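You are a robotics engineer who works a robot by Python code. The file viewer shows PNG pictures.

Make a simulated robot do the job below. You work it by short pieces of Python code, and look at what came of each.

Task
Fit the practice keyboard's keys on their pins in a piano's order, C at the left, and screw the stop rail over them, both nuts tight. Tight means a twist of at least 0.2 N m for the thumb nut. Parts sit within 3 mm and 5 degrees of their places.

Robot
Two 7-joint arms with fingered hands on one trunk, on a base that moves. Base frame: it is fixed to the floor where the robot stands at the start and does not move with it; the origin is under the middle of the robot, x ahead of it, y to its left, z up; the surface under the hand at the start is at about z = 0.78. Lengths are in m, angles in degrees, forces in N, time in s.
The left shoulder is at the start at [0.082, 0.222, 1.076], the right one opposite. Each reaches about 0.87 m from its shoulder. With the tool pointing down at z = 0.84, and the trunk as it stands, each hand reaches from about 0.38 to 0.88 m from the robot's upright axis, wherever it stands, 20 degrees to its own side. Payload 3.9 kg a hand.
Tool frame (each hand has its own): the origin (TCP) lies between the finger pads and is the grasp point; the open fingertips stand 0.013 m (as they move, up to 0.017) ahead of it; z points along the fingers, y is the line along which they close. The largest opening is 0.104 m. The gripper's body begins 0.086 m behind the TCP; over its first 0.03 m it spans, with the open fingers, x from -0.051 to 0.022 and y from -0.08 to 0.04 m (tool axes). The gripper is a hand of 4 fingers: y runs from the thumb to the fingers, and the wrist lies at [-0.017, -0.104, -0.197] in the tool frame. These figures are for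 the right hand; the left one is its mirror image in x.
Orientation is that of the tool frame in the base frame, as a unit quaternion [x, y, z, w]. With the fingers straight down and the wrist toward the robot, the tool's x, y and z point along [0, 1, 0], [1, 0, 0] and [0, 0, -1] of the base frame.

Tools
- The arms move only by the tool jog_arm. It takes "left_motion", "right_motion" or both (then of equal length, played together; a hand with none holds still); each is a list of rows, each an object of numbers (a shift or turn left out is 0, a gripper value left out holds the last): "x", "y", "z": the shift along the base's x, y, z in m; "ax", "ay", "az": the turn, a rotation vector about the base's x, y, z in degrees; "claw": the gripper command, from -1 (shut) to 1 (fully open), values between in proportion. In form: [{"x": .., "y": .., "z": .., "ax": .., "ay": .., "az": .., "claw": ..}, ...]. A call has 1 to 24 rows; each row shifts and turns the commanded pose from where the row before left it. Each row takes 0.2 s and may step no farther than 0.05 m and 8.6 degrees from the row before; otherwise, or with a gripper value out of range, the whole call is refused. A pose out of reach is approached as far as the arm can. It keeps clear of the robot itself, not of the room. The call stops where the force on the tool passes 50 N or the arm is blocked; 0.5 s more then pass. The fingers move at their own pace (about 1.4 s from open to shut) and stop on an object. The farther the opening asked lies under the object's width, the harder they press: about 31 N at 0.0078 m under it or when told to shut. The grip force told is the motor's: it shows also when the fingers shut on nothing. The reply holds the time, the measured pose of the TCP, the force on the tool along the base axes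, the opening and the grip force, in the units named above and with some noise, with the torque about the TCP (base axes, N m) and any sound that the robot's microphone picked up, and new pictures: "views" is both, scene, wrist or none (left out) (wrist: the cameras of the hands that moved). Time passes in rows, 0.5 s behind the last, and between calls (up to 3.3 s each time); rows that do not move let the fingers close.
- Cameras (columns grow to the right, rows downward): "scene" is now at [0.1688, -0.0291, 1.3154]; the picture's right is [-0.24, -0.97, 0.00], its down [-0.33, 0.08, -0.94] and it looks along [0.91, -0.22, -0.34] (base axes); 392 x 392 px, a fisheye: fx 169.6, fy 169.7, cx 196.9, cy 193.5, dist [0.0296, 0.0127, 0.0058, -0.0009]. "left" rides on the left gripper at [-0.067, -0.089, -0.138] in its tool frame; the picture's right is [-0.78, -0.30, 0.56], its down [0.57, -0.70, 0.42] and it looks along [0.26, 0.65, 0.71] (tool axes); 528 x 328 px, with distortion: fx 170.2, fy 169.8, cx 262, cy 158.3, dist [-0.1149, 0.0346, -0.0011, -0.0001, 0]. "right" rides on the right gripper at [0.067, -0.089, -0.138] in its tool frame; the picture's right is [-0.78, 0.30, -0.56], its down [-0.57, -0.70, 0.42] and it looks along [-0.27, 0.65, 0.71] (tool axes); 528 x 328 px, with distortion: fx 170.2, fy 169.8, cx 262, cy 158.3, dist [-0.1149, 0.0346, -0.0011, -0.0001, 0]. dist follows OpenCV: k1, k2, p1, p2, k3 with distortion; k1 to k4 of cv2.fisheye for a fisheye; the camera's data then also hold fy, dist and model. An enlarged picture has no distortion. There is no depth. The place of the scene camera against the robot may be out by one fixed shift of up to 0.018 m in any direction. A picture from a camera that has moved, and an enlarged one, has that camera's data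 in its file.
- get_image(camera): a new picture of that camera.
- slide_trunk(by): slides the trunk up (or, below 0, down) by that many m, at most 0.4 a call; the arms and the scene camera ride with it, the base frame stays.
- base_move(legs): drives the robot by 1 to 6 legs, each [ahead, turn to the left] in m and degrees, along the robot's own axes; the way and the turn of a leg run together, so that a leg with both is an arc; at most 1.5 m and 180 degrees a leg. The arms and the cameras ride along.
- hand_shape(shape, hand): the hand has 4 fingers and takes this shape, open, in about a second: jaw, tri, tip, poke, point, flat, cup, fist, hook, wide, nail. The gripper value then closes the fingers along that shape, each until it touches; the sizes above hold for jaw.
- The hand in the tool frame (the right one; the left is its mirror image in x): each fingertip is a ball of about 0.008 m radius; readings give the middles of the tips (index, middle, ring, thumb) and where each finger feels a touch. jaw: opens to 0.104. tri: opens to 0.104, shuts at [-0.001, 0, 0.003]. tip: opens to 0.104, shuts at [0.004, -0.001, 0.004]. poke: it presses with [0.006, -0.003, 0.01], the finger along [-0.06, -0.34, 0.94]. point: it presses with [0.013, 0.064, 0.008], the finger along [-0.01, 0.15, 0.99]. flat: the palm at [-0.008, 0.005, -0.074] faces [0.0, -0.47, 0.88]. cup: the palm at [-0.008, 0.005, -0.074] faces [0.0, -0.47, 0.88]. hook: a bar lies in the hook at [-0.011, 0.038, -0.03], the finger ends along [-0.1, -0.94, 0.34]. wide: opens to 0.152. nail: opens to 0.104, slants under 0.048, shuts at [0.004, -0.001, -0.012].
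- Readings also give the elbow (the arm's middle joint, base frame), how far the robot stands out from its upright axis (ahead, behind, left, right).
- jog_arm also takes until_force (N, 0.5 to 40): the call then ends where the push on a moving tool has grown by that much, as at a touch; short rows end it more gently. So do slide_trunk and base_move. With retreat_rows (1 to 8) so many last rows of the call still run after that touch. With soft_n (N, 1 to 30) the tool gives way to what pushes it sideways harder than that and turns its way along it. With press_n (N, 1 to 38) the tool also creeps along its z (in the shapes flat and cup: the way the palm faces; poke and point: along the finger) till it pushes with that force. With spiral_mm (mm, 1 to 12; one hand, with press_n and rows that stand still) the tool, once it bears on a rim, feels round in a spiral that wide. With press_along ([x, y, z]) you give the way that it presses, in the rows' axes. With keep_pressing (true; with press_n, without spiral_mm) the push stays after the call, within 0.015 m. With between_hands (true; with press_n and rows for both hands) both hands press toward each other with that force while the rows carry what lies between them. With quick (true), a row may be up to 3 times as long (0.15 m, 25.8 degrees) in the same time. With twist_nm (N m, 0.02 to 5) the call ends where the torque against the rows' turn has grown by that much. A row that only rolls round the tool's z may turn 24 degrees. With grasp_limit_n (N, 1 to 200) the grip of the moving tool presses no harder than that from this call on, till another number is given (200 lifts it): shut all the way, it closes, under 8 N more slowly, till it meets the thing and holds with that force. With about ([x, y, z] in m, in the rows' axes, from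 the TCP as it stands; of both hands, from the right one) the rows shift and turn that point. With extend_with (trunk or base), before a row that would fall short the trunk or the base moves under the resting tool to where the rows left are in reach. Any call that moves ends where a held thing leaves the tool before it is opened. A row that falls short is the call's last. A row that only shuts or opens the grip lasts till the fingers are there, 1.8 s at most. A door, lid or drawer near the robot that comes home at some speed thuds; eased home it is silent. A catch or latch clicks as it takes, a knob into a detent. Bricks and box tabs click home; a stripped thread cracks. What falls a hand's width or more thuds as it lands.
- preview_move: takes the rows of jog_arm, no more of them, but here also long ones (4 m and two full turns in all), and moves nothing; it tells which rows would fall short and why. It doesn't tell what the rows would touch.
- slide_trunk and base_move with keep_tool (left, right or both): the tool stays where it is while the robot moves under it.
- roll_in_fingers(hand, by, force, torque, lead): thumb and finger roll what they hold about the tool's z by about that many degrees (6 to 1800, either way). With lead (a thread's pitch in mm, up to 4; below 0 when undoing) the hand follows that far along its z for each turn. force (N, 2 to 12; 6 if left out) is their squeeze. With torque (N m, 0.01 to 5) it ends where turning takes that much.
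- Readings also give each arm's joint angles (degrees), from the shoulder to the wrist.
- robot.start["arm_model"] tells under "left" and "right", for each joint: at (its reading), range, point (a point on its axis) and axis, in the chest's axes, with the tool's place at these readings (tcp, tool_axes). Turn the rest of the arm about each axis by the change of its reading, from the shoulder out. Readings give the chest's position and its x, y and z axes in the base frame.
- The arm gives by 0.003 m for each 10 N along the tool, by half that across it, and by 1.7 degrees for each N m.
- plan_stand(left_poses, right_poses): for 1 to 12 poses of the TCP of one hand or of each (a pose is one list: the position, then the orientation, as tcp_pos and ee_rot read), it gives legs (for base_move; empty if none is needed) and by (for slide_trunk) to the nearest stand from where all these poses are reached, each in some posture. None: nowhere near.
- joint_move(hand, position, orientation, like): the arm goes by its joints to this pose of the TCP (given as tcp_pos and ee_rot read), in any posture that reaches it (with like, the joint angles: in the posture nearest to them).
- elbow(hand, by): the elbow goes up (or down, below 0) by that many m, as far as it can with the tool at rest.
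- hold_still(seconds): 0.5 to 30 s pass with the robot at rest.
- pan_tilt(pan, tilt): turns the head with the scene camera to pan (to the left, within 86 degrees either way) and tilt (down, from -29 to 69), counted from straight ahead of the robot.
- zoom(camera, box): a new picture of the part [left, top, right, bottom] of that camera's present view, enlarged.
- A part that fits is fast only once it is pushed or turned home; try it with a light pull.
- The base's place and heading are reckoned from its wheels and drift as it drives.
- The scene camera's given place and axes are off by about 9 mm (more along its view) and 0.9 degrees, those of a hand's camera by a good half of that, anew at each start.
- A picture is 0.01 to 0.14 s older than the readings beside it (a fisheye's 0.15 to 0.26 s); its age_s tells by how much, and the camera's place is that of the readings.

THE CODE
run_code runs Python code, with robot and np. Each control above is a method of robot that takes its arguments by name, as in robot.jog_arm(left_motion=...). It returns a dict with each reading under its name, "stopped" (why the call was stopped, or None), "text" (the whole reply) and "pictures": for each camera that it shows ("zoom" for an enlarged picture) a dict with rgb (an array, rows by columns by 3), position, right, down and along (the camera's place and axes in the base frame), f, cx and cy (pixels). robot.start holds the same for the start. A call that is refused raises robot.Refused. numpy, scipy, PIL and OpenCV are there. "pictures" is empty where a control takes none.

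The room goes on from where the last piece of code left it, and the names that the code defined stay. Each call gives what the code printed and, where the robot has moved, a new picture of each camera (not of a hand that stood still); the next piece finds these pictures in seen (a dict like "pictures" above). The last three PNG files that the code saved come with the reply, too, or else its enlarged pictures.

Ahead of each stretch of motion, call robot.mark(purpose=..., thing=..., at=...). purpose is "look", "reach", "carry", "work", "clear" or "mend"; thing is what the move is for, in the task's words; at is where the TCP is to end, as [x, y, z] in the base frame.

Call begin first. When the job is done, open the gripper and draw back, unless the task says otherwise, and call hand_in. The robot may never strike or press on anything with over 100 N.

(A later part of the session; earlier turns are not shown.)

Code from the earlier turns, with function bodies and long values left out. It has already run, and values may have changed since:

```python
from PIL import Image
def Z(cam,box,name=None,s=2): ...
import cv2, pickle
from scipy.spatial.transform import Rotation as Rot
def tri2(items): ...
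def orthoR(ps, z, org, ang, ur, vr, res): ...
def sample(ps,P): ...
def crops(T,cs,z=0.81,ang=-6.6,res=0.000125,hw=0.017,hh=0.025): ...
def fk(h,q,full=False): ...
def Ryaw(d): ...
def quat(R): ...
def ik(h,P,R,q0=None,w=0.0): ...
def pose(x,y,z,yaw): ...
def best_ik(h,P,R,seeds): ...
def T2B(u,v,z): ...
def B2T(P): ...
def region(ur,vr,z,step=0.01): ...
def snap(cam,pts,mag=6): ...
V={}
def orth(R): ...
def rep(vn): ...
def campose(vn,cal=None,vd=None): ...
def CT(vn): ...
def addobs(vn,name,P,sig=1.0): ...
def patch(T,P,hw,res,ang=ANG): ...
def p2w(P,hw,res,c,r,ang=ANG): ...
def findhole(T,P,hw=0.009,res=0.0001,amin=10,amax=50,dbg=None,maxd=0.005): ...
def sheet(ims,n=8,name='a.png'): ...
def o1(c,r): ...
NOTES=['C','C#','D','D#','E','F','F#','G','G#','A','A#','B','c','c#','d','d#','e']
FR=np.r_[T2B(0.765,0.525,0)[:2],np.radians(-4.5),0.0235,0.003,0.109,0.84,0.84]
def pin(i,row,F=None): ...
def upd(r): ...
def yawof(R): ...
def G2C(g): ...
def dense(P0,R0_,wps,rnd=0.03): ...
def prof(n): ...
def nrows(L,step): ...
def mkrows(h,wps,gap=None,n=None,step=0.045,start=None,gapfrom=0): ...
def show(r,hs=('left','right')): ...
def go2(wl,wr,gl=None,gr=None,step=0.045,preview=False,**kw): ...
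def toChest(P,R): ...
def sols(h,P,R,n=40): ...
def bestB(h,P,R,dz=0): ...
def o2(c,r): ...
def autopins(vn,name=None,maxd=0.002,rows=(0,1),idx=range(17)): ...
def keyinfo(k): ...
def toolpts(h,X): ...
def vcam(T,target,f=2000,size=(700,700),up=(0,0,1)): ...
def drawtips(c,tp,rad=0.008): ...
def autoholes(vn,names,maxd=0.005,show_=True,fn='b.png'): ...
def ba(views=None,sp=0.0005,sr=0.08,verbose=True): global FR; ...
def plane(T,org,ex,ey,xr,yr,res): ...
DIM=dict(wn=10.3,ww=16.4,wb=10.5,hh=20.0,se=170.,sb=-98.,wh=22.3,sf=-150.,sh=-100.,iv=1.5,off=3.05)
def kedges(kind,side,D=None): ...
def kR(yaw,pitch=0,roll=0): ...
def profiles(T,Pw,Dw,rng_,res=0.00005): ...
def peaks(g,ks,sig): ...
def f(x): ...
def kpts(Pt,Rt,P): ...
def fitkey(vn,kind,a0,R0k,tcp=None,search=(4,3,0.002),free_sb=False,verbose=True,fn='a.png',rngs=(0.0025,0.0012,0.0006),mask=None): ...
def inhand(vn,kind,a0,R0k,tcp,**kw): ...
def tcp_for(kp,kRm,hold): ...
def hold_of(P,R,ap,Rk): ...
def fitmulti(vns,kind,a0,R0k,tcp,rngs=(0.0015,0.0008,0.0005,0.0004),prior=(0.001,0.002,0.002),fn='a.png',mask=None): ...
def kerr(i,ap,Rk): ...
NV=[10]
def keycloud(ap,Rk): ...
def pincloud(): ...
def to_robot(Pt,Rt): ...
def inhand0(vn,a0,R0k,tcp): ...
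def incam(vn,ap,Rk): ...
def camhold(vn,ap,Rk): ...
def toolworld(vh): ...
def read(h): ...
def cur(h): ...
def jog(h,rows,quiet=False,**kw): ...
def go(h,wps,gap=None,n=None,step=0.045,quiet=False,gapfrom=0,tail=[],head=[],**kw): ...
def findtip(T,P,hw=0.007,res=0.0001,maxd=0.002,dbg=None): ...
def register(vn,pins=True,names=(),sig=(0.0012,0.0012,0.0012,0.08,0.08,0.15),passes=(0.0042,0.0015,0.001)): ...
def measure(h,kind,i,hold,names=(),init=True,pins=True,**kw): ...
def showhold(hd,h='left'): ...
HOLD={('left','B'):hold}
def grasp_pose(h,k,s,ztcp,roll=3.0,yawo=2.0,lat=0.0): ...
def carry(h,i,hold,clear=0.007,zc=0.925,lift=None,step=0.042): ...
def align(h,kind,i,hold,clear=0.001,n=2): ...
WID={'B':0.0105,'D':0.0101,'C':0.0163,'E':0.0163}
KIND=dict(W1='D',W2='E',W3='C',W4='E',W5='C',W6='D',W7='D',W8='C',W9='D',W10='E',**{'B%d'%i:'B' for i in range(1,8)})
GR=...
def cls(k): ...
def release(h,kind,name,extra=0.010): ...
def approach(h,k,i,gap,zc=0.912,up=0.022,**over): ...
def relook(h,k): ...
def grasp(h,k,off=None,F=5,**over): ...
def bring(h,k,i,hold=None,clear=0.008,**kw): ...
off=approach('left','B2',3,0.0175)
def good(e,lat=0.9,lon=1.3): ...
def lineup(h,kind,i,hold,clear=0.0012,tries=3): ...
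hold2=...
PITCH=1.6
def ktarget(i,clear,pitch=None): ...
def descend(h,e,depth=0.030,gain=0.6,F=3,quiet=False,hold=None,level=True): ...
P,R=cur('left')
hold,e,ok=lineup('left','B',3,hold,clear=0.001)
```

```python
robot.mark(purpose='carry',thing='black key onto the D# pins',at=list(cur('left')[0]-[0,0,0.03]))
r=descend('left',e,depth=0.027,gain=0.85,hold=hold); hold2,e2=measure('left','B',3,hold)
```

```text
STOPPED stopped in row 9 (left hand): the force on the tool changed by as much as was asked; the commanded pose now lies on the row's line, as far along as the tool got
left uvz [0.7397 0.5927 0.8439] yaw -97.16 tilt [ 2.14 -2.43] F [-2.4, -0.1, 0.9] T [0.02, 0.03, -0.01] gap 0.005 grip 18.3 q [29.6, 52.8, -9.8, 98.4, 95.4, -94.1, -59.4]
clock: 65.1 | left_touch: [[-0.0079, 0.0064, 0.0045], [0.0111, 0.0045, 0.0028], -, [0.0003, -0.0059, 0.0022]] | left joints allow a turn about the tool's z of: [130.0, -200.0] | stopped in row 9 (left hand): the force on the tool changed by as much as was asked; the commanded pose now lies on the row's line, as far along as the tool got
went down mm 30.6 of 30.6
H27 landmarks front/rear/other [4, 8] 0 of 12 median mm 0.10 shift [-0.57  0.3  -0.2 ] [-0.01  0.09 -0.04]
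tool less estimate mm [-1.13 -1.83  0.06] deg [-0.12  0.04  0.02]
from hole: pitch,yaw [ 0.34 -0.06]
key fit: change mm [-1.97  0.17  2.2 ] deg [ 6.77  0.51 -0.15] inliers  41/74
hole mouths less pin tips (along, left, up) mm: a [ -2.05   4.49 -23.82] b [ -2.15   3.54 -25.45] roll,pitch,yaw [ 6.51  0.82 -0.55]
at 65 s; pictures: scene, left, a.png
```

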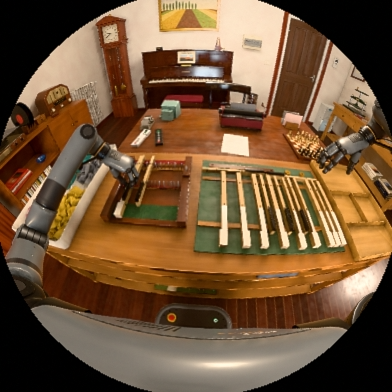

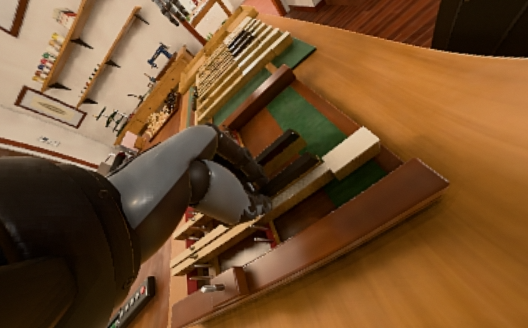

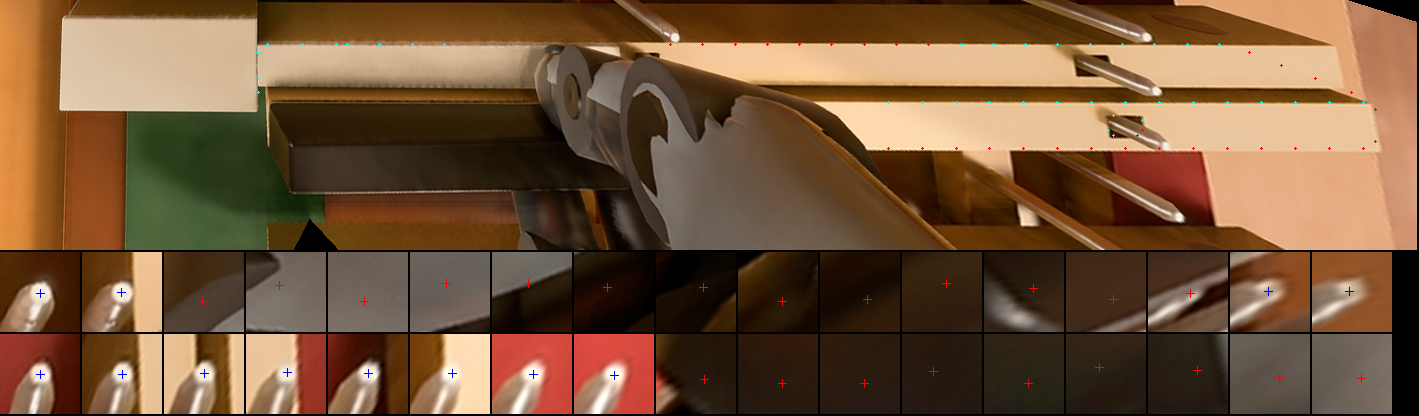

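```python
HOLD[('left','B')]=hold
def descend(h,e,hold,depth=0.030,gain=0.7,F=3.5,quiet=False,endpitch=0.3):
    Fm=kR(np.degrees(FR[2])); m=e[1]*0.6+e[0]*0.4; c=-gain*(Fm@[m[0],m[1],0])*1e-3
    pt=np.degrees((e[0,2]-e[1,2])/110)-endpitch; P,R=cur(h); tot=depth+e[0,2]*1e-3
    rows=[{'x':c[0],'y':c[1],'z':-0.0007},{'z':-0.002},{'z':-0.003},{'z':-0.004}]; rest=tot-0.0097; n=max(1,int(np.ceil(rest/0.005)))
    arm=R@(hold[0]+hold[1]@[0,0,-0.012])   # from the TCP to the front hole's middle
    for k in range(n):
        rv=-Fm[:,1]*pt/n; dp=-np.cross(np.radians(rv),arm)
        rows.append(dict(x=dp[0],y=dp[1],z=dp[2]-rest/n,ax=rv[0],ay=rv[1]))
    r=jog(h,rows,until_force=F,quiet=quiet); descend.depth=(P[2]-cur(h)[0][2])*1e3-e[0,2]; print('front hole about %.1f mm down its pin, of %.1f asked'%(descend.depth,depth*1e3)); return r
def ready(e):
    m=e.mean(0); return abs(e[0,1]-e[1,1])<1.1 and abs(m[1])<1.2 and abs(m[0])<1.6 and register.n>=3 and (e[1,2]>0.2 or abs(e[1,1])<0.9)
def lineup(h,kind,i,hold,clear=0.0006,tries=3):
    hold,e=align(h,kind,i,hold,clear=clear,n=3)
    for t in range(tries-1):
        if ready(e) or register.n<3: break
        P,R=cur(h); Pt,Rt=tcp_for(*ktarget(i,clear),hold); g=0.8
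        r=go(h,[(P+(Pt-P)*g,Rot.from_rotvec(g*Rot.from_matrix(Rt@R.T).as_rotvec()).as_matrix()@R)],n=1,quiet=True,tail=[{'x':0}])
        hold,e=measure(h,kind,i,hold)
    return hold,e,ready(e)
def view(h,i,fn='b.png'):
    p0=pin(i,0); p0[2]=FR[6]-0.011; Rk=kR(np.degrees(FR[2])); v=snap(h,np.array([p0+Rk@[s,t,0] for s in np.arange(-0.16,0.18,0.01) for t in (-0.03,0,0.03)])); NV[0]+=1; vn='H%d'%NV[0]; V[vn]=v
    res=0.00024; S_,T_=np.meshgrid(np.arange(-0.17,0.18,res),np.arange(0.045,-0.045,-res)); Image.fromarray(sample(CT(vn),p0+S_[...,None]*Rk[:,0]+T_[...,None]*Rk[:,1])).save(fn)
release('left','B','D#',0.009)
off=approach('left','W2',4,0.026)
grasp('left','W2',off)
hold,e=bring('left','W2',4,clear=0.009)
hold,e,ok=lineup('left','E',4,hold); print(ok)
```

```text
key fit: change mm [-0.23 -0.49 -0.67] deg [-0.06 -0.09 -0.14] inliers  94/94
seen from the key, tool less estimate mm [ 0.97  0.49 -0.42] deg [ 0.01 -0.14  0.4 ]
closed: gap 0.0087 [[-0.0075, 0.0073, 0.0052], [0.0097, 0.0057, 0.0031], None, [0.0007, -0.0097, 0.0027]]
Traceback (most recent call last):
  File "code48", line 27, in <module>
    grasp('left','W2',off)
    ~~~~~^^^^^^^^^^^^^^^^^
  File "code44", line 33, in grasp
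    if r[h+'_finger_gap']<WID[KIND[k]]-0.0075: raise RuntimeError('no key in the fingers')
                                               ^^^^^^^^^^^^^^^^^^^^^^^^^^^^^^^^^^^^^^^^^^^
RuntimeError: no key in the fingers
at 72 s; pictures: scene, left, c.png
```

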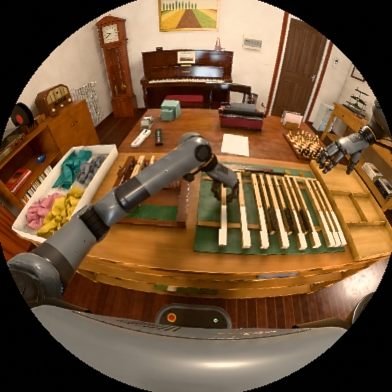

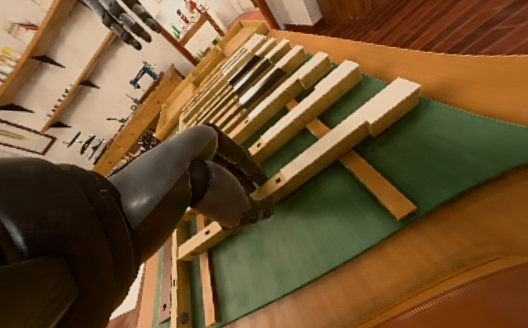

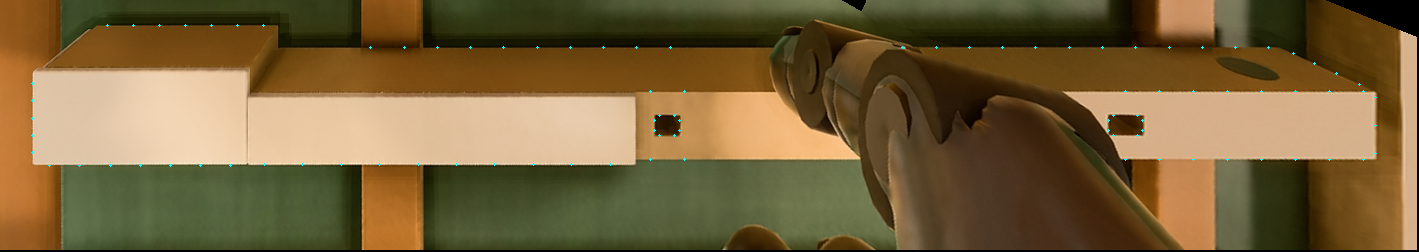

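```python
def grasp(h,k,off=None,F=5,**over):
    G,Rg=grasp_pose(h,k,**dict(GR[(h,cls(k))],**over))
    if off is not None:
        if np.linalg.norm(off[0])>0.005 or abs(off[1])>2: raise RuntimeError('key not where expected')
        G=G-off[0]*0.8
    r=go(h,[(G,Rg)],step=0.012,until_force=F,quiet=True)
    if r['stopped'] and cur(h)[0][2]-G[2]>0.0025: raise RuntimeError('stopped above the key')
    r=jog(h,[{'claw':-1}],grasp_limit_n=18,quiet=True); t=r.get(h+'_touch'); print('closed: gap',r[h+'_finger_gap'],t)
    if not t or t[3] is None or (t[0] is None and t[1] is None) or np.mean([x[1] for x in t[:2] if x is not None])-t[3][1]<WID[KIND[k]]-0.004: raise RuntimeError('no key in the fingers')
hold,e=bring('left','W2',4,clear=0.009)
hold,e,ok=lineup('left','E',4,hold); print(ok)
```

```text
left uvz [0.7896 0.5756 0.8703] yaw -99.98 tilt [-2.1  -4.19] F [0.4, -0.4, -0.4] T [0.01, 0.0, -0.01] gap 0.007 grip 18.5 q [45.5, 46.5, -15.2, 79.2, 95.9, -100.7, -63.1]
clock: 75.1 | left_touch: [[-0.0074, 0.007, 0.0041], [0.0112, 0.0072, 0.0033], -, [0.0016, -0.0095, 0.0033]] | left joints allow a turn about the tool's z of: [110.0, -220.0]
H29 landmarks front/rear/other [12, 4] 0 of 16 median mm 0.06 shift [-0.52  0.97  0.52] [-0.06  0.06  0.03]
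tool less estimate mm [ 0.77  0.44 -0.59] deg [ 0.02 -0.02  0.11]
from hole: pitch,yaw [-0.7  -5.64]
key fit: change mm [-1.37 -0.5  -0.04] deg [ 0.01 -0.79  0.85] inliers  91/95
hole mouths less pin tips (along, left, up) mm: a [ 0.24  1.99 10.83] b [-0.22 -6.99 10.65] roll,pitch,yaw [-0.08  0.1  -4.68]
hold: TCP in key frame mm [25.44 -1.58 -0.44] key roll,pitch,yaw against upright hand [ 4.39 -1.24  0.33]
H30 landmarks front/rear/other [12, 3] 0 of 15 median mm 0.06 shift [-0.43  0.35  0.99] [-0.01  0.03 -0.01]
tool less estimate mm [ 1.02 -0.5   0.56] deg [-0.23 -0.11  0.07]
from hole: pitch,yaw [0.09 1.7 ]
key fit: change mm [-0.4   0.12 -0.09] deg [-0.42 -0.3   0.04] inliers  89/94
hole mouths less pin tips (along, left, up) mm: a [ 0.8  -1.44  4.  ] b [0.64 2.02 1.55] roll,pitch,yaw [-0.62  1.26  1.81]
H31 landmarks front/rear/other [12, 3] 0 of 15 median mm 0.05 shift [-0.73 -0.04  0.53] [-0.01  0.05 -0.  ]
tool less estimate mm [-0.34 -0.55 -0.09] deg [ 0.08  0.19 -0.05]
from hole: pitch,yaw [-0.1   0.05]
key fit: change mm [-0.01 -0.01  0.01] deg [-0.03  0.05 -0.08] inliers  89/94
hole mouths less pin tips (along, left, up) mm: a [-0.15 -0.79  3.74] b [-0.28 -0.24  0.5 ] roll,pitch,yaw [-0.09  1.68  0.29]
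True
at 77 s; pictures: scene, left, a.png
```

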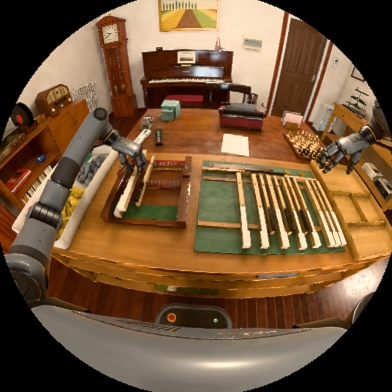

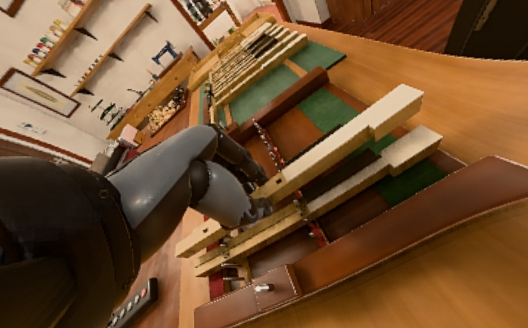

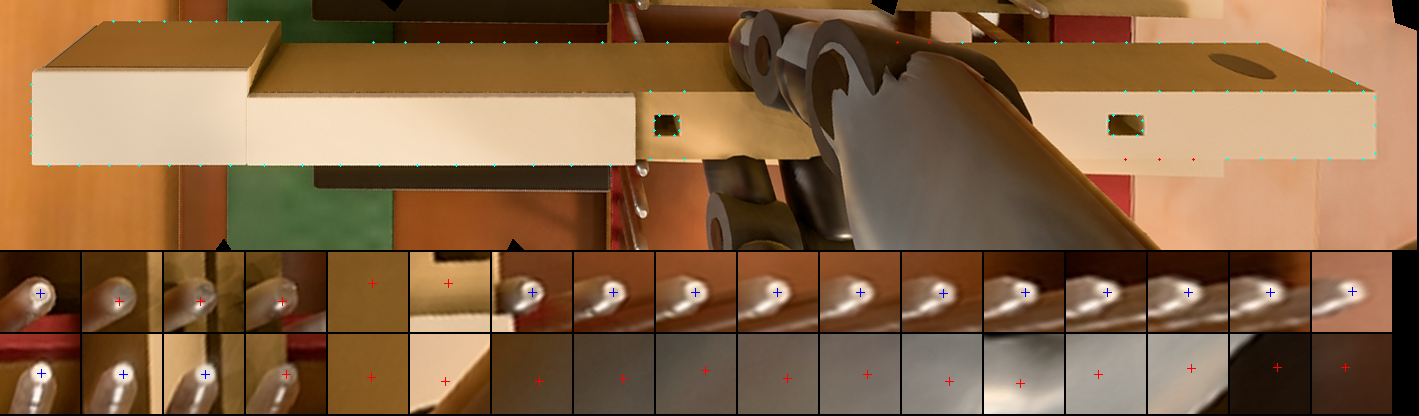

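```python
r=descend('left',e,hold,depth=0.0195); view('left',4,'a.png')
```

```text
STOPPED stopped in row 7 (left hand): the force on the tool changed by as much as was asked; the commanded pose now lies on the row's line, as far along as the tool got
left uvz [0.7903 0.577  0.8422] yaw -96.46 tilt [-2.61 -3.52] F [-0.4, 0.0, 0.3] T [0.02, 0.0, 0.01] gap 0.007 grip 18.2 q [42.8, 45.9, -15.9, 79.9, 93.7, -97.4, -61.9]
clock: 78.6 | left_touch: [[-0.008, 0.0074, 0.0047], [0.0106, 0.0062, 0.0024], -, [0.0006, -0.0103, 0.0041]] | left joints allow a turn about the tool's z of: [110.0, -220.0] | stopped in row 7 (left hand): the force on the tool changed by as much as was asked; the commanded pose now lies on the row's line, as far along as the tool got
front hole about 16.0 mm down its pin, of 19.5 asked
at 79 s; pictures: scene, left, a.png
```

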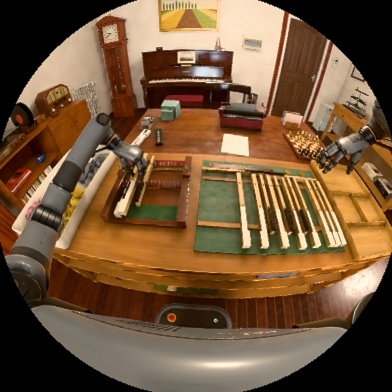

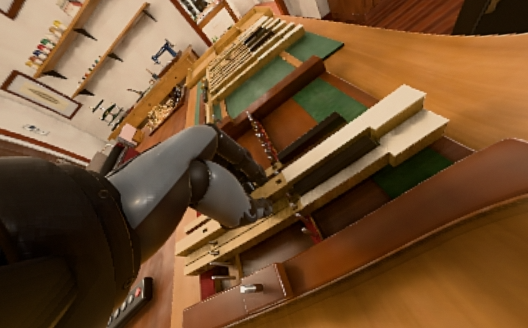

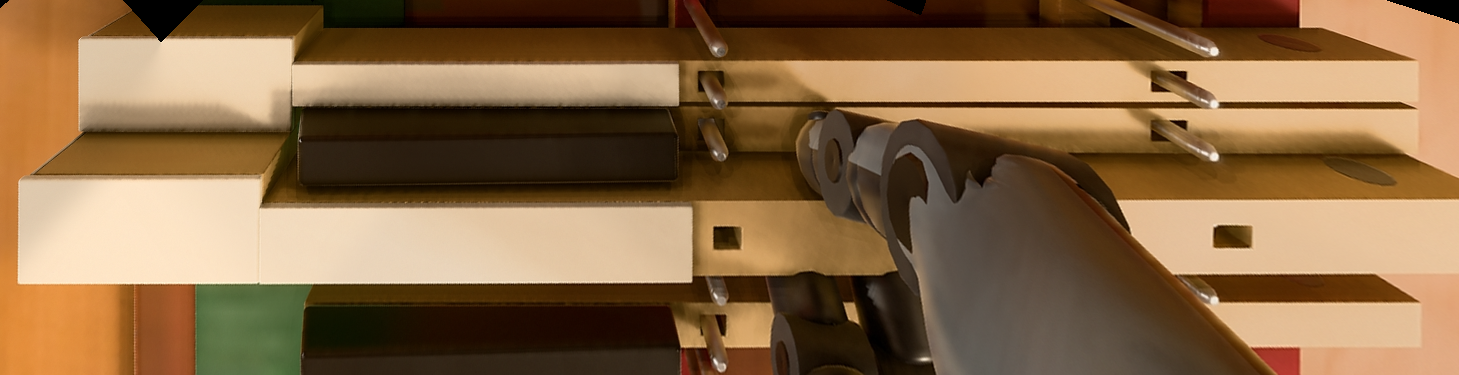

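```python
HOLD[('left','W')]=hold
r=release('left','E','E',0.008); show(r,('left',)); view('left',4,'a.png')
p=Z('scene',[95,150,165,230],'b.png',2)
```

```text
left uvz [0.7903 0.577  0.8422] yaw -96.46 tilt [-2.61 -3.52] F [0.3, -1.5, 1.5] T [0.02, -0.02, 0.0] gap 0.0277 grip 0.1 q [42.8, 45.9, -15.9, 79.9, 93.7, -97.4, -62.0]
clock: 80.1 | left_mean force: [-0.12, -0.59, 1.09] | left_touch: [-, -, -, [-0.0046, -0.0268, 0.0124]] | right_mean force: [0.23, 0.1, 0.07] | left joints allow a turn about the tool's z of: [110.0, -220.0]
at 80 s; pictures: scene, left, a.png, b.png
```

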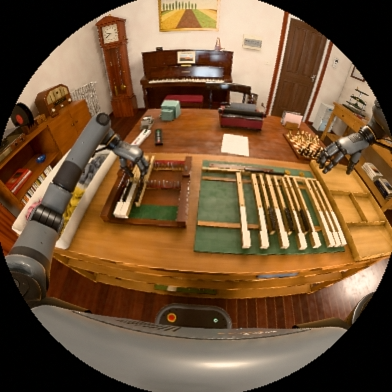

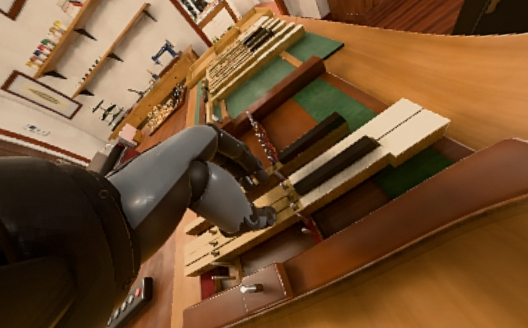

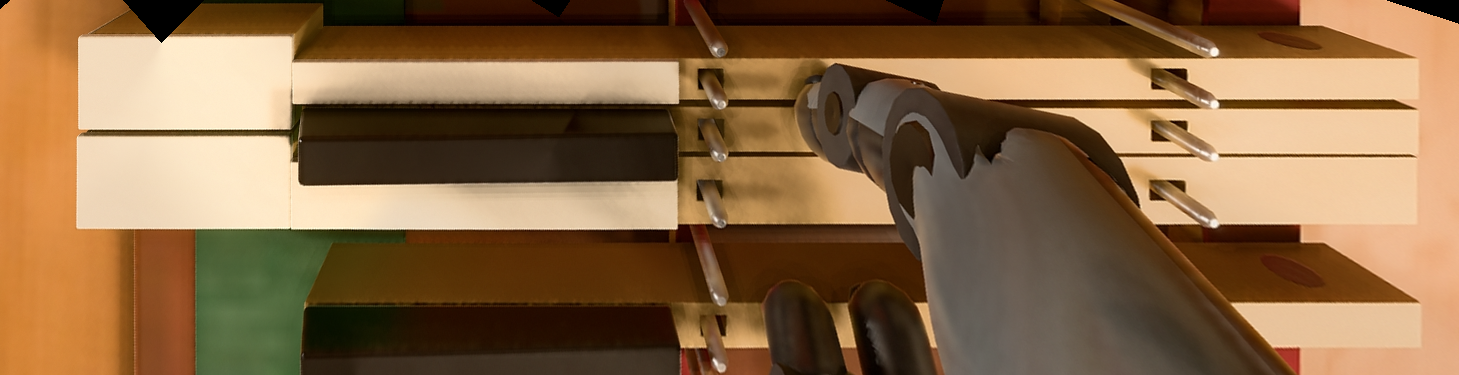

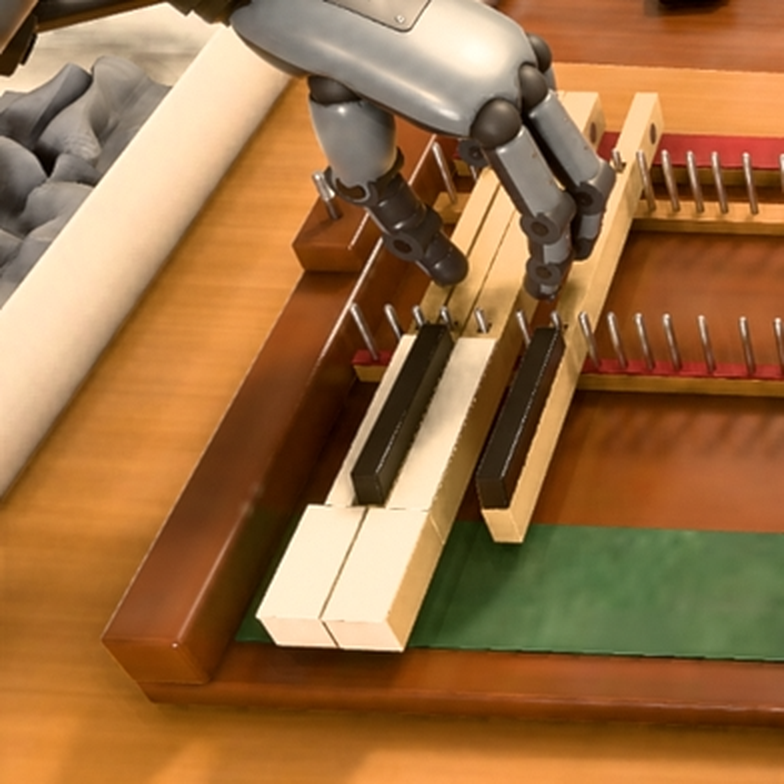

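```python
GR[('left','W')].update(yawo=2.0,s=0.023,roll=4.0)
off=approach('left','W3',5,0.026)
grasp('left','W3',off)
hold,e=bring('left','W3',5,clear=0.008)
hold,e,ok=lineup('left','C',5,hold); print(ok)
```

```text
key fit: change mm [ 0.6  -0.4  -0.19] deg [-0.01 -0.05  0.04] inliers  90/95
seen from the key, tool less estimate mm [ 0.74 -0.63  0.71] deg [0.09 0.   0.14]
closed: gap 0.009 [[-0.0081, 0.0084, 0.0043], [0.0111, 0.0079, 0.0035], None, [-0.0005, -0.0081, 0.004]]
left uvz [0.7919 0.5587 0.8693] yaw -96.78 tilt [-3.56 -3.6 ] F [-0.1, -0.5, -0.2] T [0.02, 0.03, -0.01] gap 0.0088 grip 18.1 q [45.3, 44.2, -14.7, 80.6, 93.4, -100.0, -58.1]
clock: 89.2 | left_touch: [[-0.0078, 0.0084, 0.004], [0.0109, 0.0082, 0.0033], -, [-0.0002, -0.0078, 0.0035]] | left joints allow a turn about the tool's z of: [110.0, -220.0]
H35 landmarks front/rear/other [10, 5] 0 of 15 median mm 0.01 shift [0.5  0.52 1.37] [-0.02 -0.01 -0.06]
tool less estimate mm [ 0.03  0.04 -0.36] deg [-0.23 -0.27 -0.05]
from hole: pitch,yaw [-1.78 -0.25]
key fit: change mm [ 2.33 -1.86  0.81] deg [0.26 2.11 0.09] inliers  90/94
hole mouths less pin tips (along, left, up) mm: a [ 2.47 -1.72 11.57] b [ 2.34 -2.12  8.41] roll,pitch,yaw [ 0.06  1.64 -0.21]
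hold: TCP in key frame mm [23.55  0.17 -1.27] key roll,pitch,yaw against upright hand [ 4.18 -1.24  1.88]
H36 landmarks front/rear/other [10, 4] 0 of 14 median mm 0.00 shift [-0.13 -0.34  0.35] [ 0.01 -0.01 -0.03]
tool less estimate mm [ 0.68 -0.51  0.82] deg [ 0.18  0.05 -0.21]
from hole: pitch,yaw [-0.62  1.49]
key fit: change mm [-0.37  0.15 -0.02] deg [-0.5  -0.17 -0.04] inliers  93/97
hole mouths less pin tips (along, left, up) mm: a [ 0.66 -0.99  4.18] b [0.54 1.4  2.51] roll,pitch,yaw [-0.3   0.87  1.25]
H37 landmarks front/rear/other [11, 5] 0 of 16 median mm 0.04 shift [0.92 0.32 0.6 ] [-0.01  0.01  0.01]
tool less estimate mm [-0.15 -0.11  0.43] deg [-0.19  0.21  0.25]
from hole: pitch,yaw [-0.01  0.09]
key fit: change mm [ 0.04 -0.02 -0.05] deg [ 0.04  0.04 -0.09] inliers  93/95
hole mouths less pin tips (along, left, up) mm: a [ 0.06 -0.48  4.25] b [-0.08  0.46  1.03] roll,pitch,yaw [-0.23  1.67  0.49]
True
at 91 s; pictures: scene, left, c.png, a.png
```

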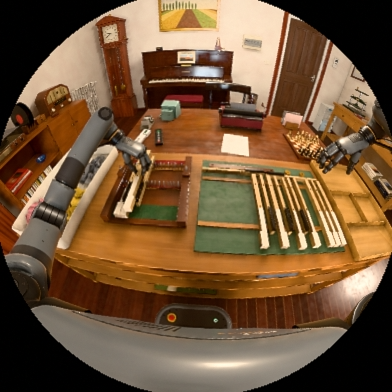

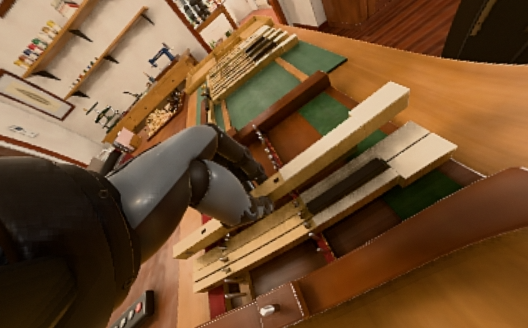

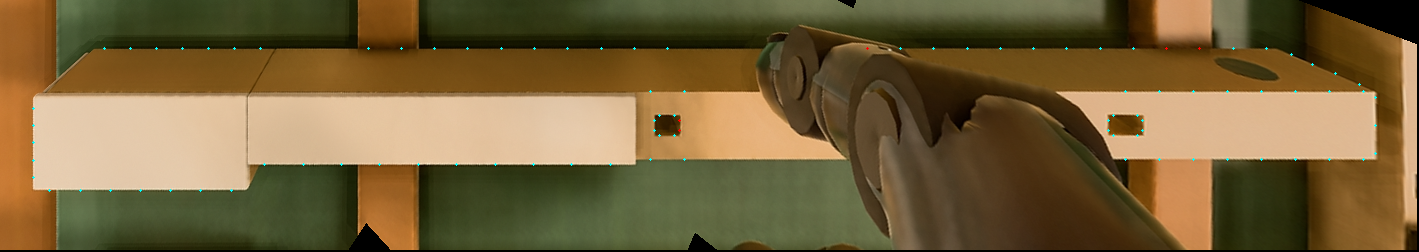

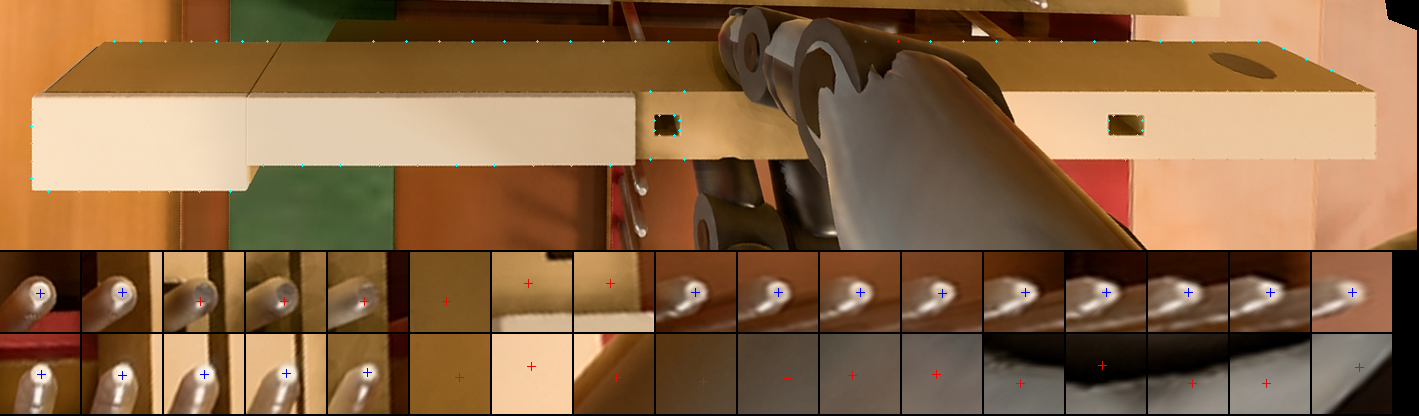

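```python
def descend(h,e,hold,depth=0.030,gain=0.7,F=3.5,quiet=False,endpitch=0.3):
    Fm=kR(np.degrees(FR[2])); m=e.mean(0); c=-gain*(Fm@[m[0],m[1],0])*1e-3
    pt=np.degrees((e[0,2]-e[1,2])/110)-endpitch; P,R=cur(h); tot=depth+e[0,2]*1e-3
    yw=-gain*np.degrees((e[1,1]-e[0,1])/110); c=c-np.cross([0,0,np.radians(yw)],R@(hold[0]+hold[1]@[0.055,0,-0.02]))
    rows=[{'x':c[0],'y':c[1],'z':-0.0004,'az':yw},{'z':-0.002},{'z':-0.003},{'z':-0.004}]; rest=tot-0.0094; n=max(1,int(np.ceil(rest/0.005)))
    arm=R@(hold[0]+hold[1]@[0,0,-0.012])
    for k in range(n):
        rv=-Fm[:,1]*pt/n; dp=-np.cross(np.radians(rv),arm)
        rows.append(dict(x=dp[0],y=dp[1],z=dp[2]-rest/n,ax=rv[0],ay=rv[1]))
    r=jog(h,rows,until_force=F,quiet=quiet); descend.depth=(P[2]-cur(h)[0][2])*1e3-e[0,2]; print('front hole about %.1f mm down its pin, of %.1f asked'%(descend.depth,depth*1e3)); return r
def onpins(h,kind,i,hold):
    # the key's pose from its top edges only, with the tool's pose from the pins
    hd,e=measure(h,kind,i,hold,init=True,mask=lambda P,Tp:Tp,prior=(0.0007,0.001,0.0007),rngs=(0.0015,0.0008,0.0005,0.0004))
    return e[:,2].max()<-8 and abs(e[:,1]).max()<1.5
HOLD[('left','W')]=hold
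r=descend('left',e,hold,depth=0.0145)
if onpins('left','C',5,hold):
    r=release('left','C','F',0.006); view('left',5,'b.png')
```

```text
left uvz [0.7896 0.5603 0.8435] yaw -98.00 tilt [-2.78 -3.66] F [0.4, -0.6, -1.0] T [0.01, -0.04, 0.03] gap 0.0084 grip 18.1 q [43.6, 44.6, -16.6, 80.5, 93.5, -97.9, -61.3]
clock: 92.2 | left_touch: [[-0.0084, 0.0093, 0.0041], [0.0113, 0.0083, 0.0028], -, [0.0001, -0.0088, 0.0022]] | left joints allow a turn about the tool's z of: [110.0, -220.0]
front hole about 13.9 mm down its pin, of 14.5 asked
H38 landmarks front/rear/other [11, 6] 0 of 17 median mm 0.06 shift [-0.93 -0.01  0.85] [-0.02  0.07 -0.04]
tool less estimate mm [-0.34  0.06  0.21] deg [ 0.03  0.07 -0.12]
from hole: pitch,yaw [ 0.19 -0.28]
key fit: change mm [ 0.2   0.02 -0.06] deg [ 0.6   0.08 -0.13] inliers  63/63
hole mouths less pin tips (along, left, up) mm: a [  0.01   0.37 -14.21] b [ -0.09  -0.36 -15.45] roll,pitch,yaw [ 0.4   0.64 -0.38]
at 94 s; pictures: scene, left, a.png, b.png
```

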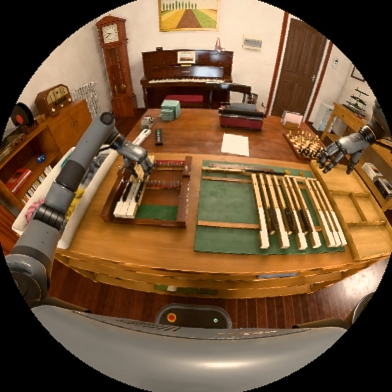

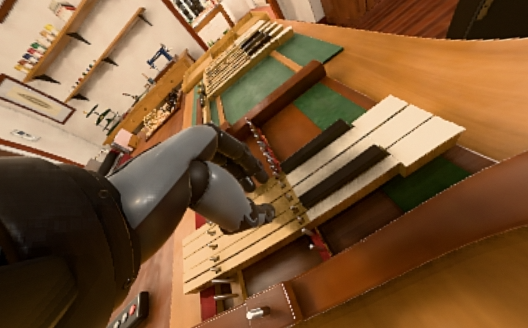

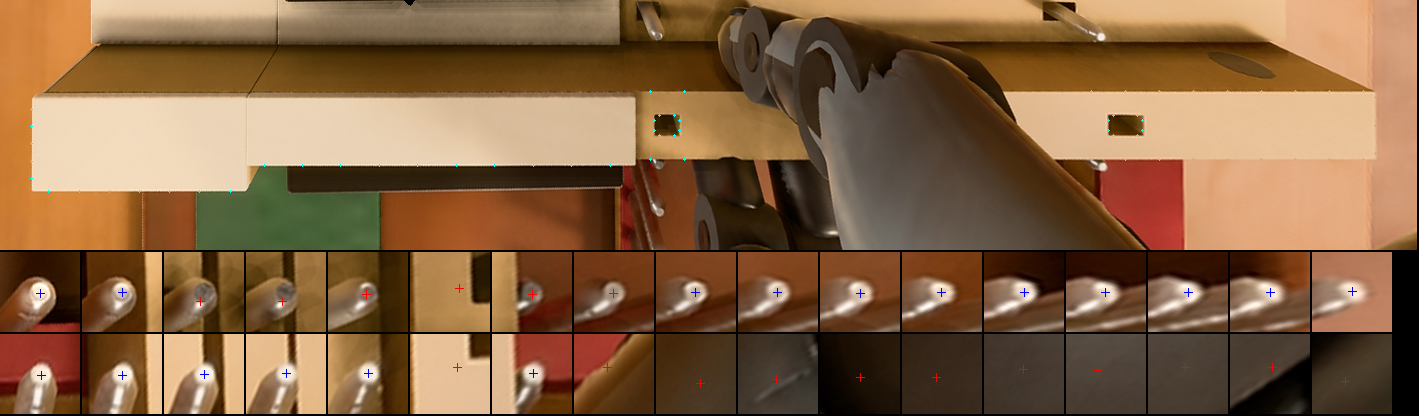

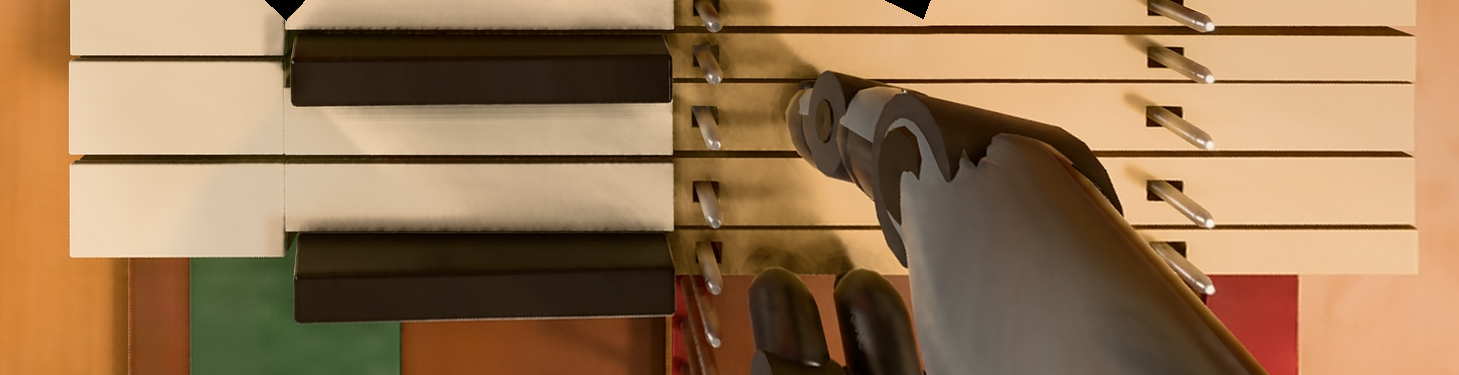

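```python
def place(h,k,i,depth,clear=0.009,hold=None,extra=0.007,**kw):
    hold,e=bring(h,k,i,clear=clear,hold=hold,**kw)
    hold,e,ok=lineup(h,KIND[k],i,hold); place.hold=hold; place.e=e
    if not ok: print('NOT LINED UP'); return False
    HOLD[(h,cls(k))]=hold
    r=descend(h,e,hold,depth=depth,quiet=True)
    if not onpins(h,KIND[k],i,hold): print('NOT ON THE PINS'); return False
    release(h,KIND[k],NOTES[i],extra); view(h,i,'b.png'); return True
GR[('left','B')].update(yawo=2.0)
G,Rg=grasp_pose('left','B4',**GR[('left','B')])
print(robot.preview_move(left_motion=mkrows('left',[(np.r_[cur('left')[0][:2],0.915],None),(np.r_[G[:2],0.907],Rg),(G,None)],n=20))['text'].split('\n')[0])
off=approach('left','B3',1,0.0175)
grasp('left','B3',off)
print(place('left','B3',1,0.026))
```

```text
every row is in reach
key fit: change mm [-1.63  0.49  0.92] deg [-0.28  0.11 -0.21] inliers  72/74
seen from the key, tool less estimate mm [ 0.86 -0.37 -1.69] deg [0.08 0.16 0.42]
closed: gap 0.0056 [[-0.0083, 0.005, 0.003], [0.0107, 0.0046, 0.0037], None, [0.0002, -0.0073, 0.0024]]
left uvz [0.7386 0.6134 0.8827] yaw -96.77 tilt [ 0.53 -2.14] F [0.5, -0.1, -0.5] T [-0.02, 0.02, -0.01] gap 0.0038 grip 17.7 q [36.5, 64.2, -17.2, 95.2, 107.7, -91.2, -59.9]
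clock: 103.5 | left_touch: [[-0.0082, 0.0052, 0.0038], [0.011, 0.0039, 0.0043], -, [-0.0001, -0.0069, 0.0026]] | left joints allow a turn about the tool's z of: [120.0, -210.0]
H41 landmarks front/rear/other [5, 3] 0 of 8 median mm 0.03 shift [-1.21  0.09  0.6 ] [-0.07  0.05  0.04]
tool less estimate mm [ 1.22 -1.51 -1.72] deg [-0.08 -0.04 -0.18]
from hole: pitch,yaw [-0.57 -0.61]
key fit: change mm [ 0.02  0.25 -0.57] deg [ 1.79 -0.21 -0.26] inliers  67/74
hole mouths less pin tips (along, left, up) mm: a [ 1.81 -0.87 10.21] b [ 1.69 -2.88  8.73] roll,pitch,yaw [ 1.7   0.75 -1.06]
hold: TCP in key frame mm [-26.29  -1.5   11.2 ] key roll,pitch,yaw against upright hand [3.83 1.6  0.95]
H42 landmarks front/rear/other [5, 3] 0 of 8 median mm 0.07 shift [-0.07  0.85  0.39] [ 0.03 -0.02 -0.06]
tool less estimate mm [-0.29  0.9   0.72] deg [ 0.14 -0.09  0.08]
from hole: pitch,yaw [0.03 0.03]
key fit: change mm [ 0.01 -0.07 -0.01] deg [ 0.06  0.01 -0.  ] inliers  67/74
hole mouths less pin tips (along, left, up) mm: a [-0.11  1.    4.41] b [-0.24  1.22  1.41] roll,pitch,yaw [0.2  1.56 0.11]
STOPPED stopped in row 9 (left hand): the force on the tool changed by as much as was asked; the commanded pose now lies on the row's line, as far along as the tool got
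left uvz [0.7369 0.6132 0.8474] yaw -95.78 tilt [ 0.95 -3.95] F [0.4, 0.9, 0.6] T [-0.01, 0.03, 0.01] gap 0.0034 grip 18.2 q [31.9, 63.1, -16.7, 95.3, 106.5, -87.5, -62.6]
clock: 107.1 | left_touch: [[-0.0082, 0.0053, 0.0039], [0.0106, 0.0063, 0.0037], -, [-0.0001, -0.0067, 0.0026]] | left joints allow a turn about the tool's z of: [130.0, -210.0] | stopped in row 9 (left hand): the force on the tool changed by as much as was asked; the commanded pose now lies on the row's line, as far along as the tool got
front hole about 23.8 mm down its pin, of 26.0 asked
NO LANDMARKS H43
tool less estimate mm [ 2.64 -0.97  0.81] deg [-0.08 -0.    0.01]
rear hole not found (array([0.9407, 0.5155, 0.8363]), (np.float64(3.85025480312949), np.float64(8.094267474642425), np.float64(27.314999999999994)))
key fit: change mm [ 0.14 -0.15 -0.3 ] deg [ 0.8   0.01 -0.04] inliers  33/41
hole mouths less pin tips (along, left, up) mm: a [  1.93  -0.69 -22.75] b [  1.84  -0.46 -23.39] roll,pitch,yaw [0.77 0.33 0.12]
True
at 109 s; pictures: scene, left, c.png, a.png, b.png
```

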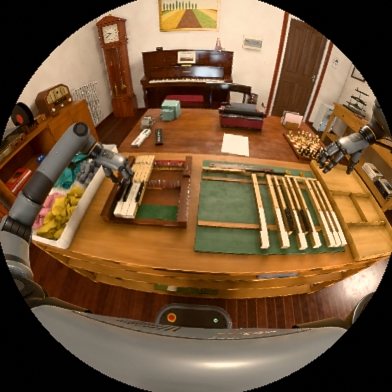

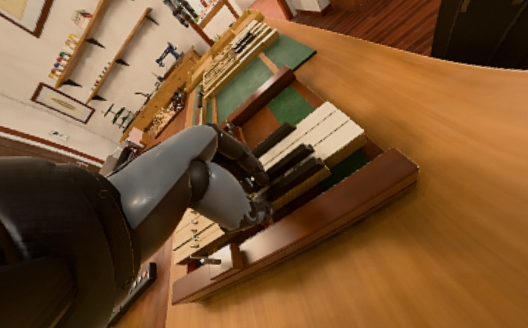

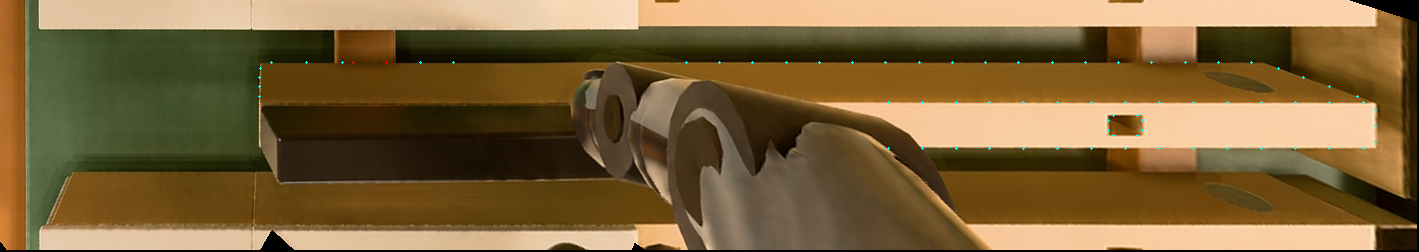

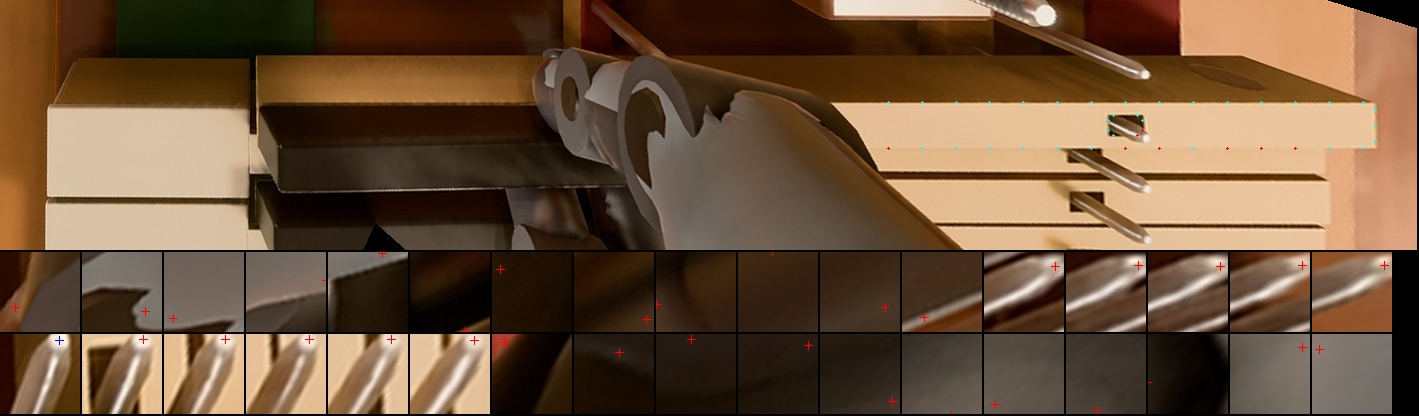

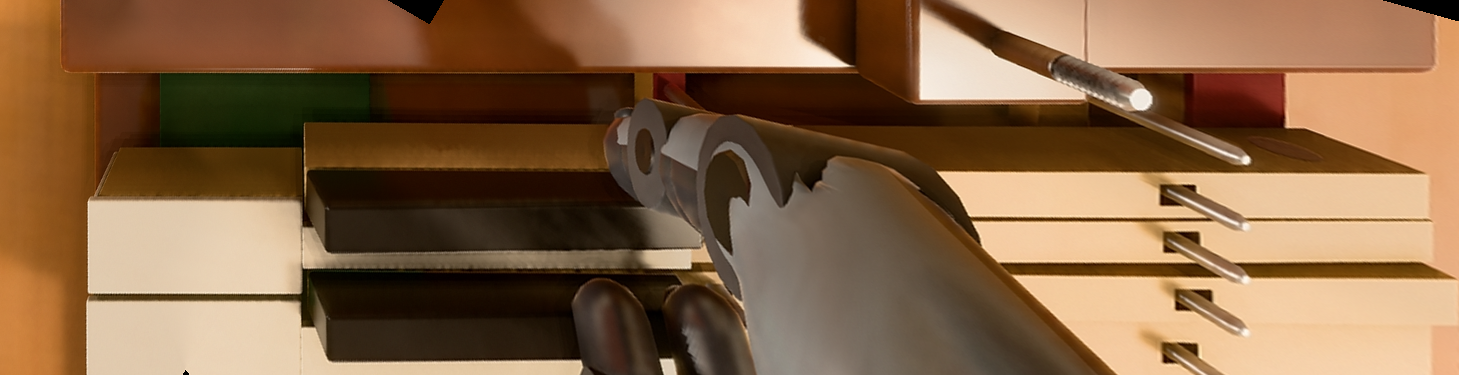

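```python
def findtip(T,P,hw=0.008,res=0.0001,maxd=0.002,dbg=None):
    im=patch(T,P,hw,res); b=im[...,2].astype(np.float32); n=b.shape[0]
    yy,xx=np.mgrid[-20:21,-20:21]; rr=np.hypot(xx,yy)
    disk=(rr<=9.5).astype(np.float32); disk/=disk.sum(); ring=((rr>13)&(rr<=19)).astype(np.float32); ring/=ring.sum()
    m=cv2.filter2D(b,-1,disk); m2=cv2.filter2D(b*b,-1,disk); rg=cv2.filter2D(b,-1,ring); g=m-0.6*rg-0.6*np.sqrt(np.maximum(m2-m*m,0))
    g=cv2.GaussianBlur(g,(0,0),1.5)
    R_,C_=np.mgrid[:n,:n]; g2=np.where(np.hypot(R_-n/2,C_-n/2)*res<maxd,g,-1e3)
    r,c=np.unravel_index(np.argmax(g2),g.shape); ok=np.hypot(r-n/2,c-n/2)*res<maxd-2*res and m[r,c]>150 and g[r,c]>78 and m[r,c]-rg[r,c]>22
    if dbg is not None:
        im=im[40:-40,40:-40].copy(); cv2.drawMarker(im,(int(c)-40,int(r)-40),(0,0,255) if ok else (255,0,0),0,8,1); dbg.append(im)
    return p2w(P,hw,res,c,r) if ok else None
register.__defaults__=(True,(),(0.0012,0.0012,0.0012,0.08,0.08,0.15),(0.0052,0.0018,0.001))
register('H43')
off=approach('left','B4',8,0.0175)
grasp('left','B4',off)
print(place('left','B4',8,0.019))
```

```text
H43 landmarks front/rear/other [5, 6] 0 of 11 median mm 0.04 shift [-1.52  1.58 -0.91] [ 0.    0.05 -0.02]
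key fit: change mm [-0.61 -0.82  0.02] deg [-0.31  0.08 -0.15] inliers  74/75
seen from the key, tool less estimate mm [ 1.41 -1.1  -1.9 ] deg [0.17 0.18 0.17]
closed: gap 0.0046 [[-0.0078, 0.005, 0.0045], [0.0113, 0.0032, 0.0041], None, [0.0004, -0.0058, 0.0031]]
left uvz [0.7412 0.5192 0.8833] yaw -95.85 tilt [-0.33 -3.89] F [0.0, -0.3, 0.0] T [-0.02, 0.05, 0.01] gap 0.0045 grip 18.3 q [39.6, 56.9, -21.2, 101.6, 102.5, -86.2, -48.1]
clock: 120.3 | left_touch: [[-0.0077, 0.0057, 0.0038], [0.0106, 0.0038, 0.0039], -, [0.0012, -0.0076, 0.0029]] | left joints allow a turn about the tool's z of: [140.0, -200.0]
H46 landmarks front/rear/other [7, 8] 0 of 15 median mm 0.08 shift [-0.28  0.14 -0.14] [0.   0.04 0.06]
tool less estimate mm [ 1.02 -0.19 -0.98] deg [0.11 0.17 0.24]
from hole: pitch,yaw [0.5  0.73]
key fit: change mm [-0.18  0.26  0.06] deg [-1.29 -0.03  0.01] inliers  72/74
hole mouths less pin tips (along, left, up) mm: a [ 0.59 -0.17 10.86] b [0.4  1.71 6.52] roll,pitch,yaw [-1.18  2.24  1.  ]
hold: TCP in key frame mm [-26.12  -1.68  11.14] key roll,pitch,yaw against upright hand [2.61 2.07 1.76]
H47 landmarks front/rear/other [7, 9] 0 of 16 median mm 0.09 shift [-0.05  1.31  0.4 ] [0.01 0.07 0.05]
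tool less estimate mm [-0.73 -0.55 -0.  ] deg [ 0.06  0.06 -0.28]
from hole: pitch,yaw [ 0.   -0.01]
key fit: change mm [-0.    0.04 -0.01] deg [-0.08  0.03 -0.04] inliers  73/74
hole mouths less pin tips (along, left, up) mm: a [-0.66 -0.65  3.63] b [-0.8  -1.28  0.37] roll,pitch,yaw [-0.03  1.69 -0.33]
front hole about 19.6 mm down its pin, of 19.0 asked
H48 landmarks front/rear/other [7, 11] 0 of 18 median mm 0.07 shift [-1.09  0.82 -0.27] [0.05 0.04 0.07]
tool less estimate mm [ 0.58  0.02 -0.13] deg [-0.03  0.07  0.29]
from hole: pitch,yaw [-0.06  0.09]
key fit: change mm [ 0.33 -0.12 -0.02] deg [ 0.87  0.14 -0.08] inliers  41/41
hole mouths less pin tips (along, left, up) mm: a [  0.85   0.27 -19.19] b [  0.76   0.64 -20.04] roll,pitch,yaw [0.8  0.44 0.19]
True
at 125 s; pictures: scene, left, c.png, a.png, b.png
```

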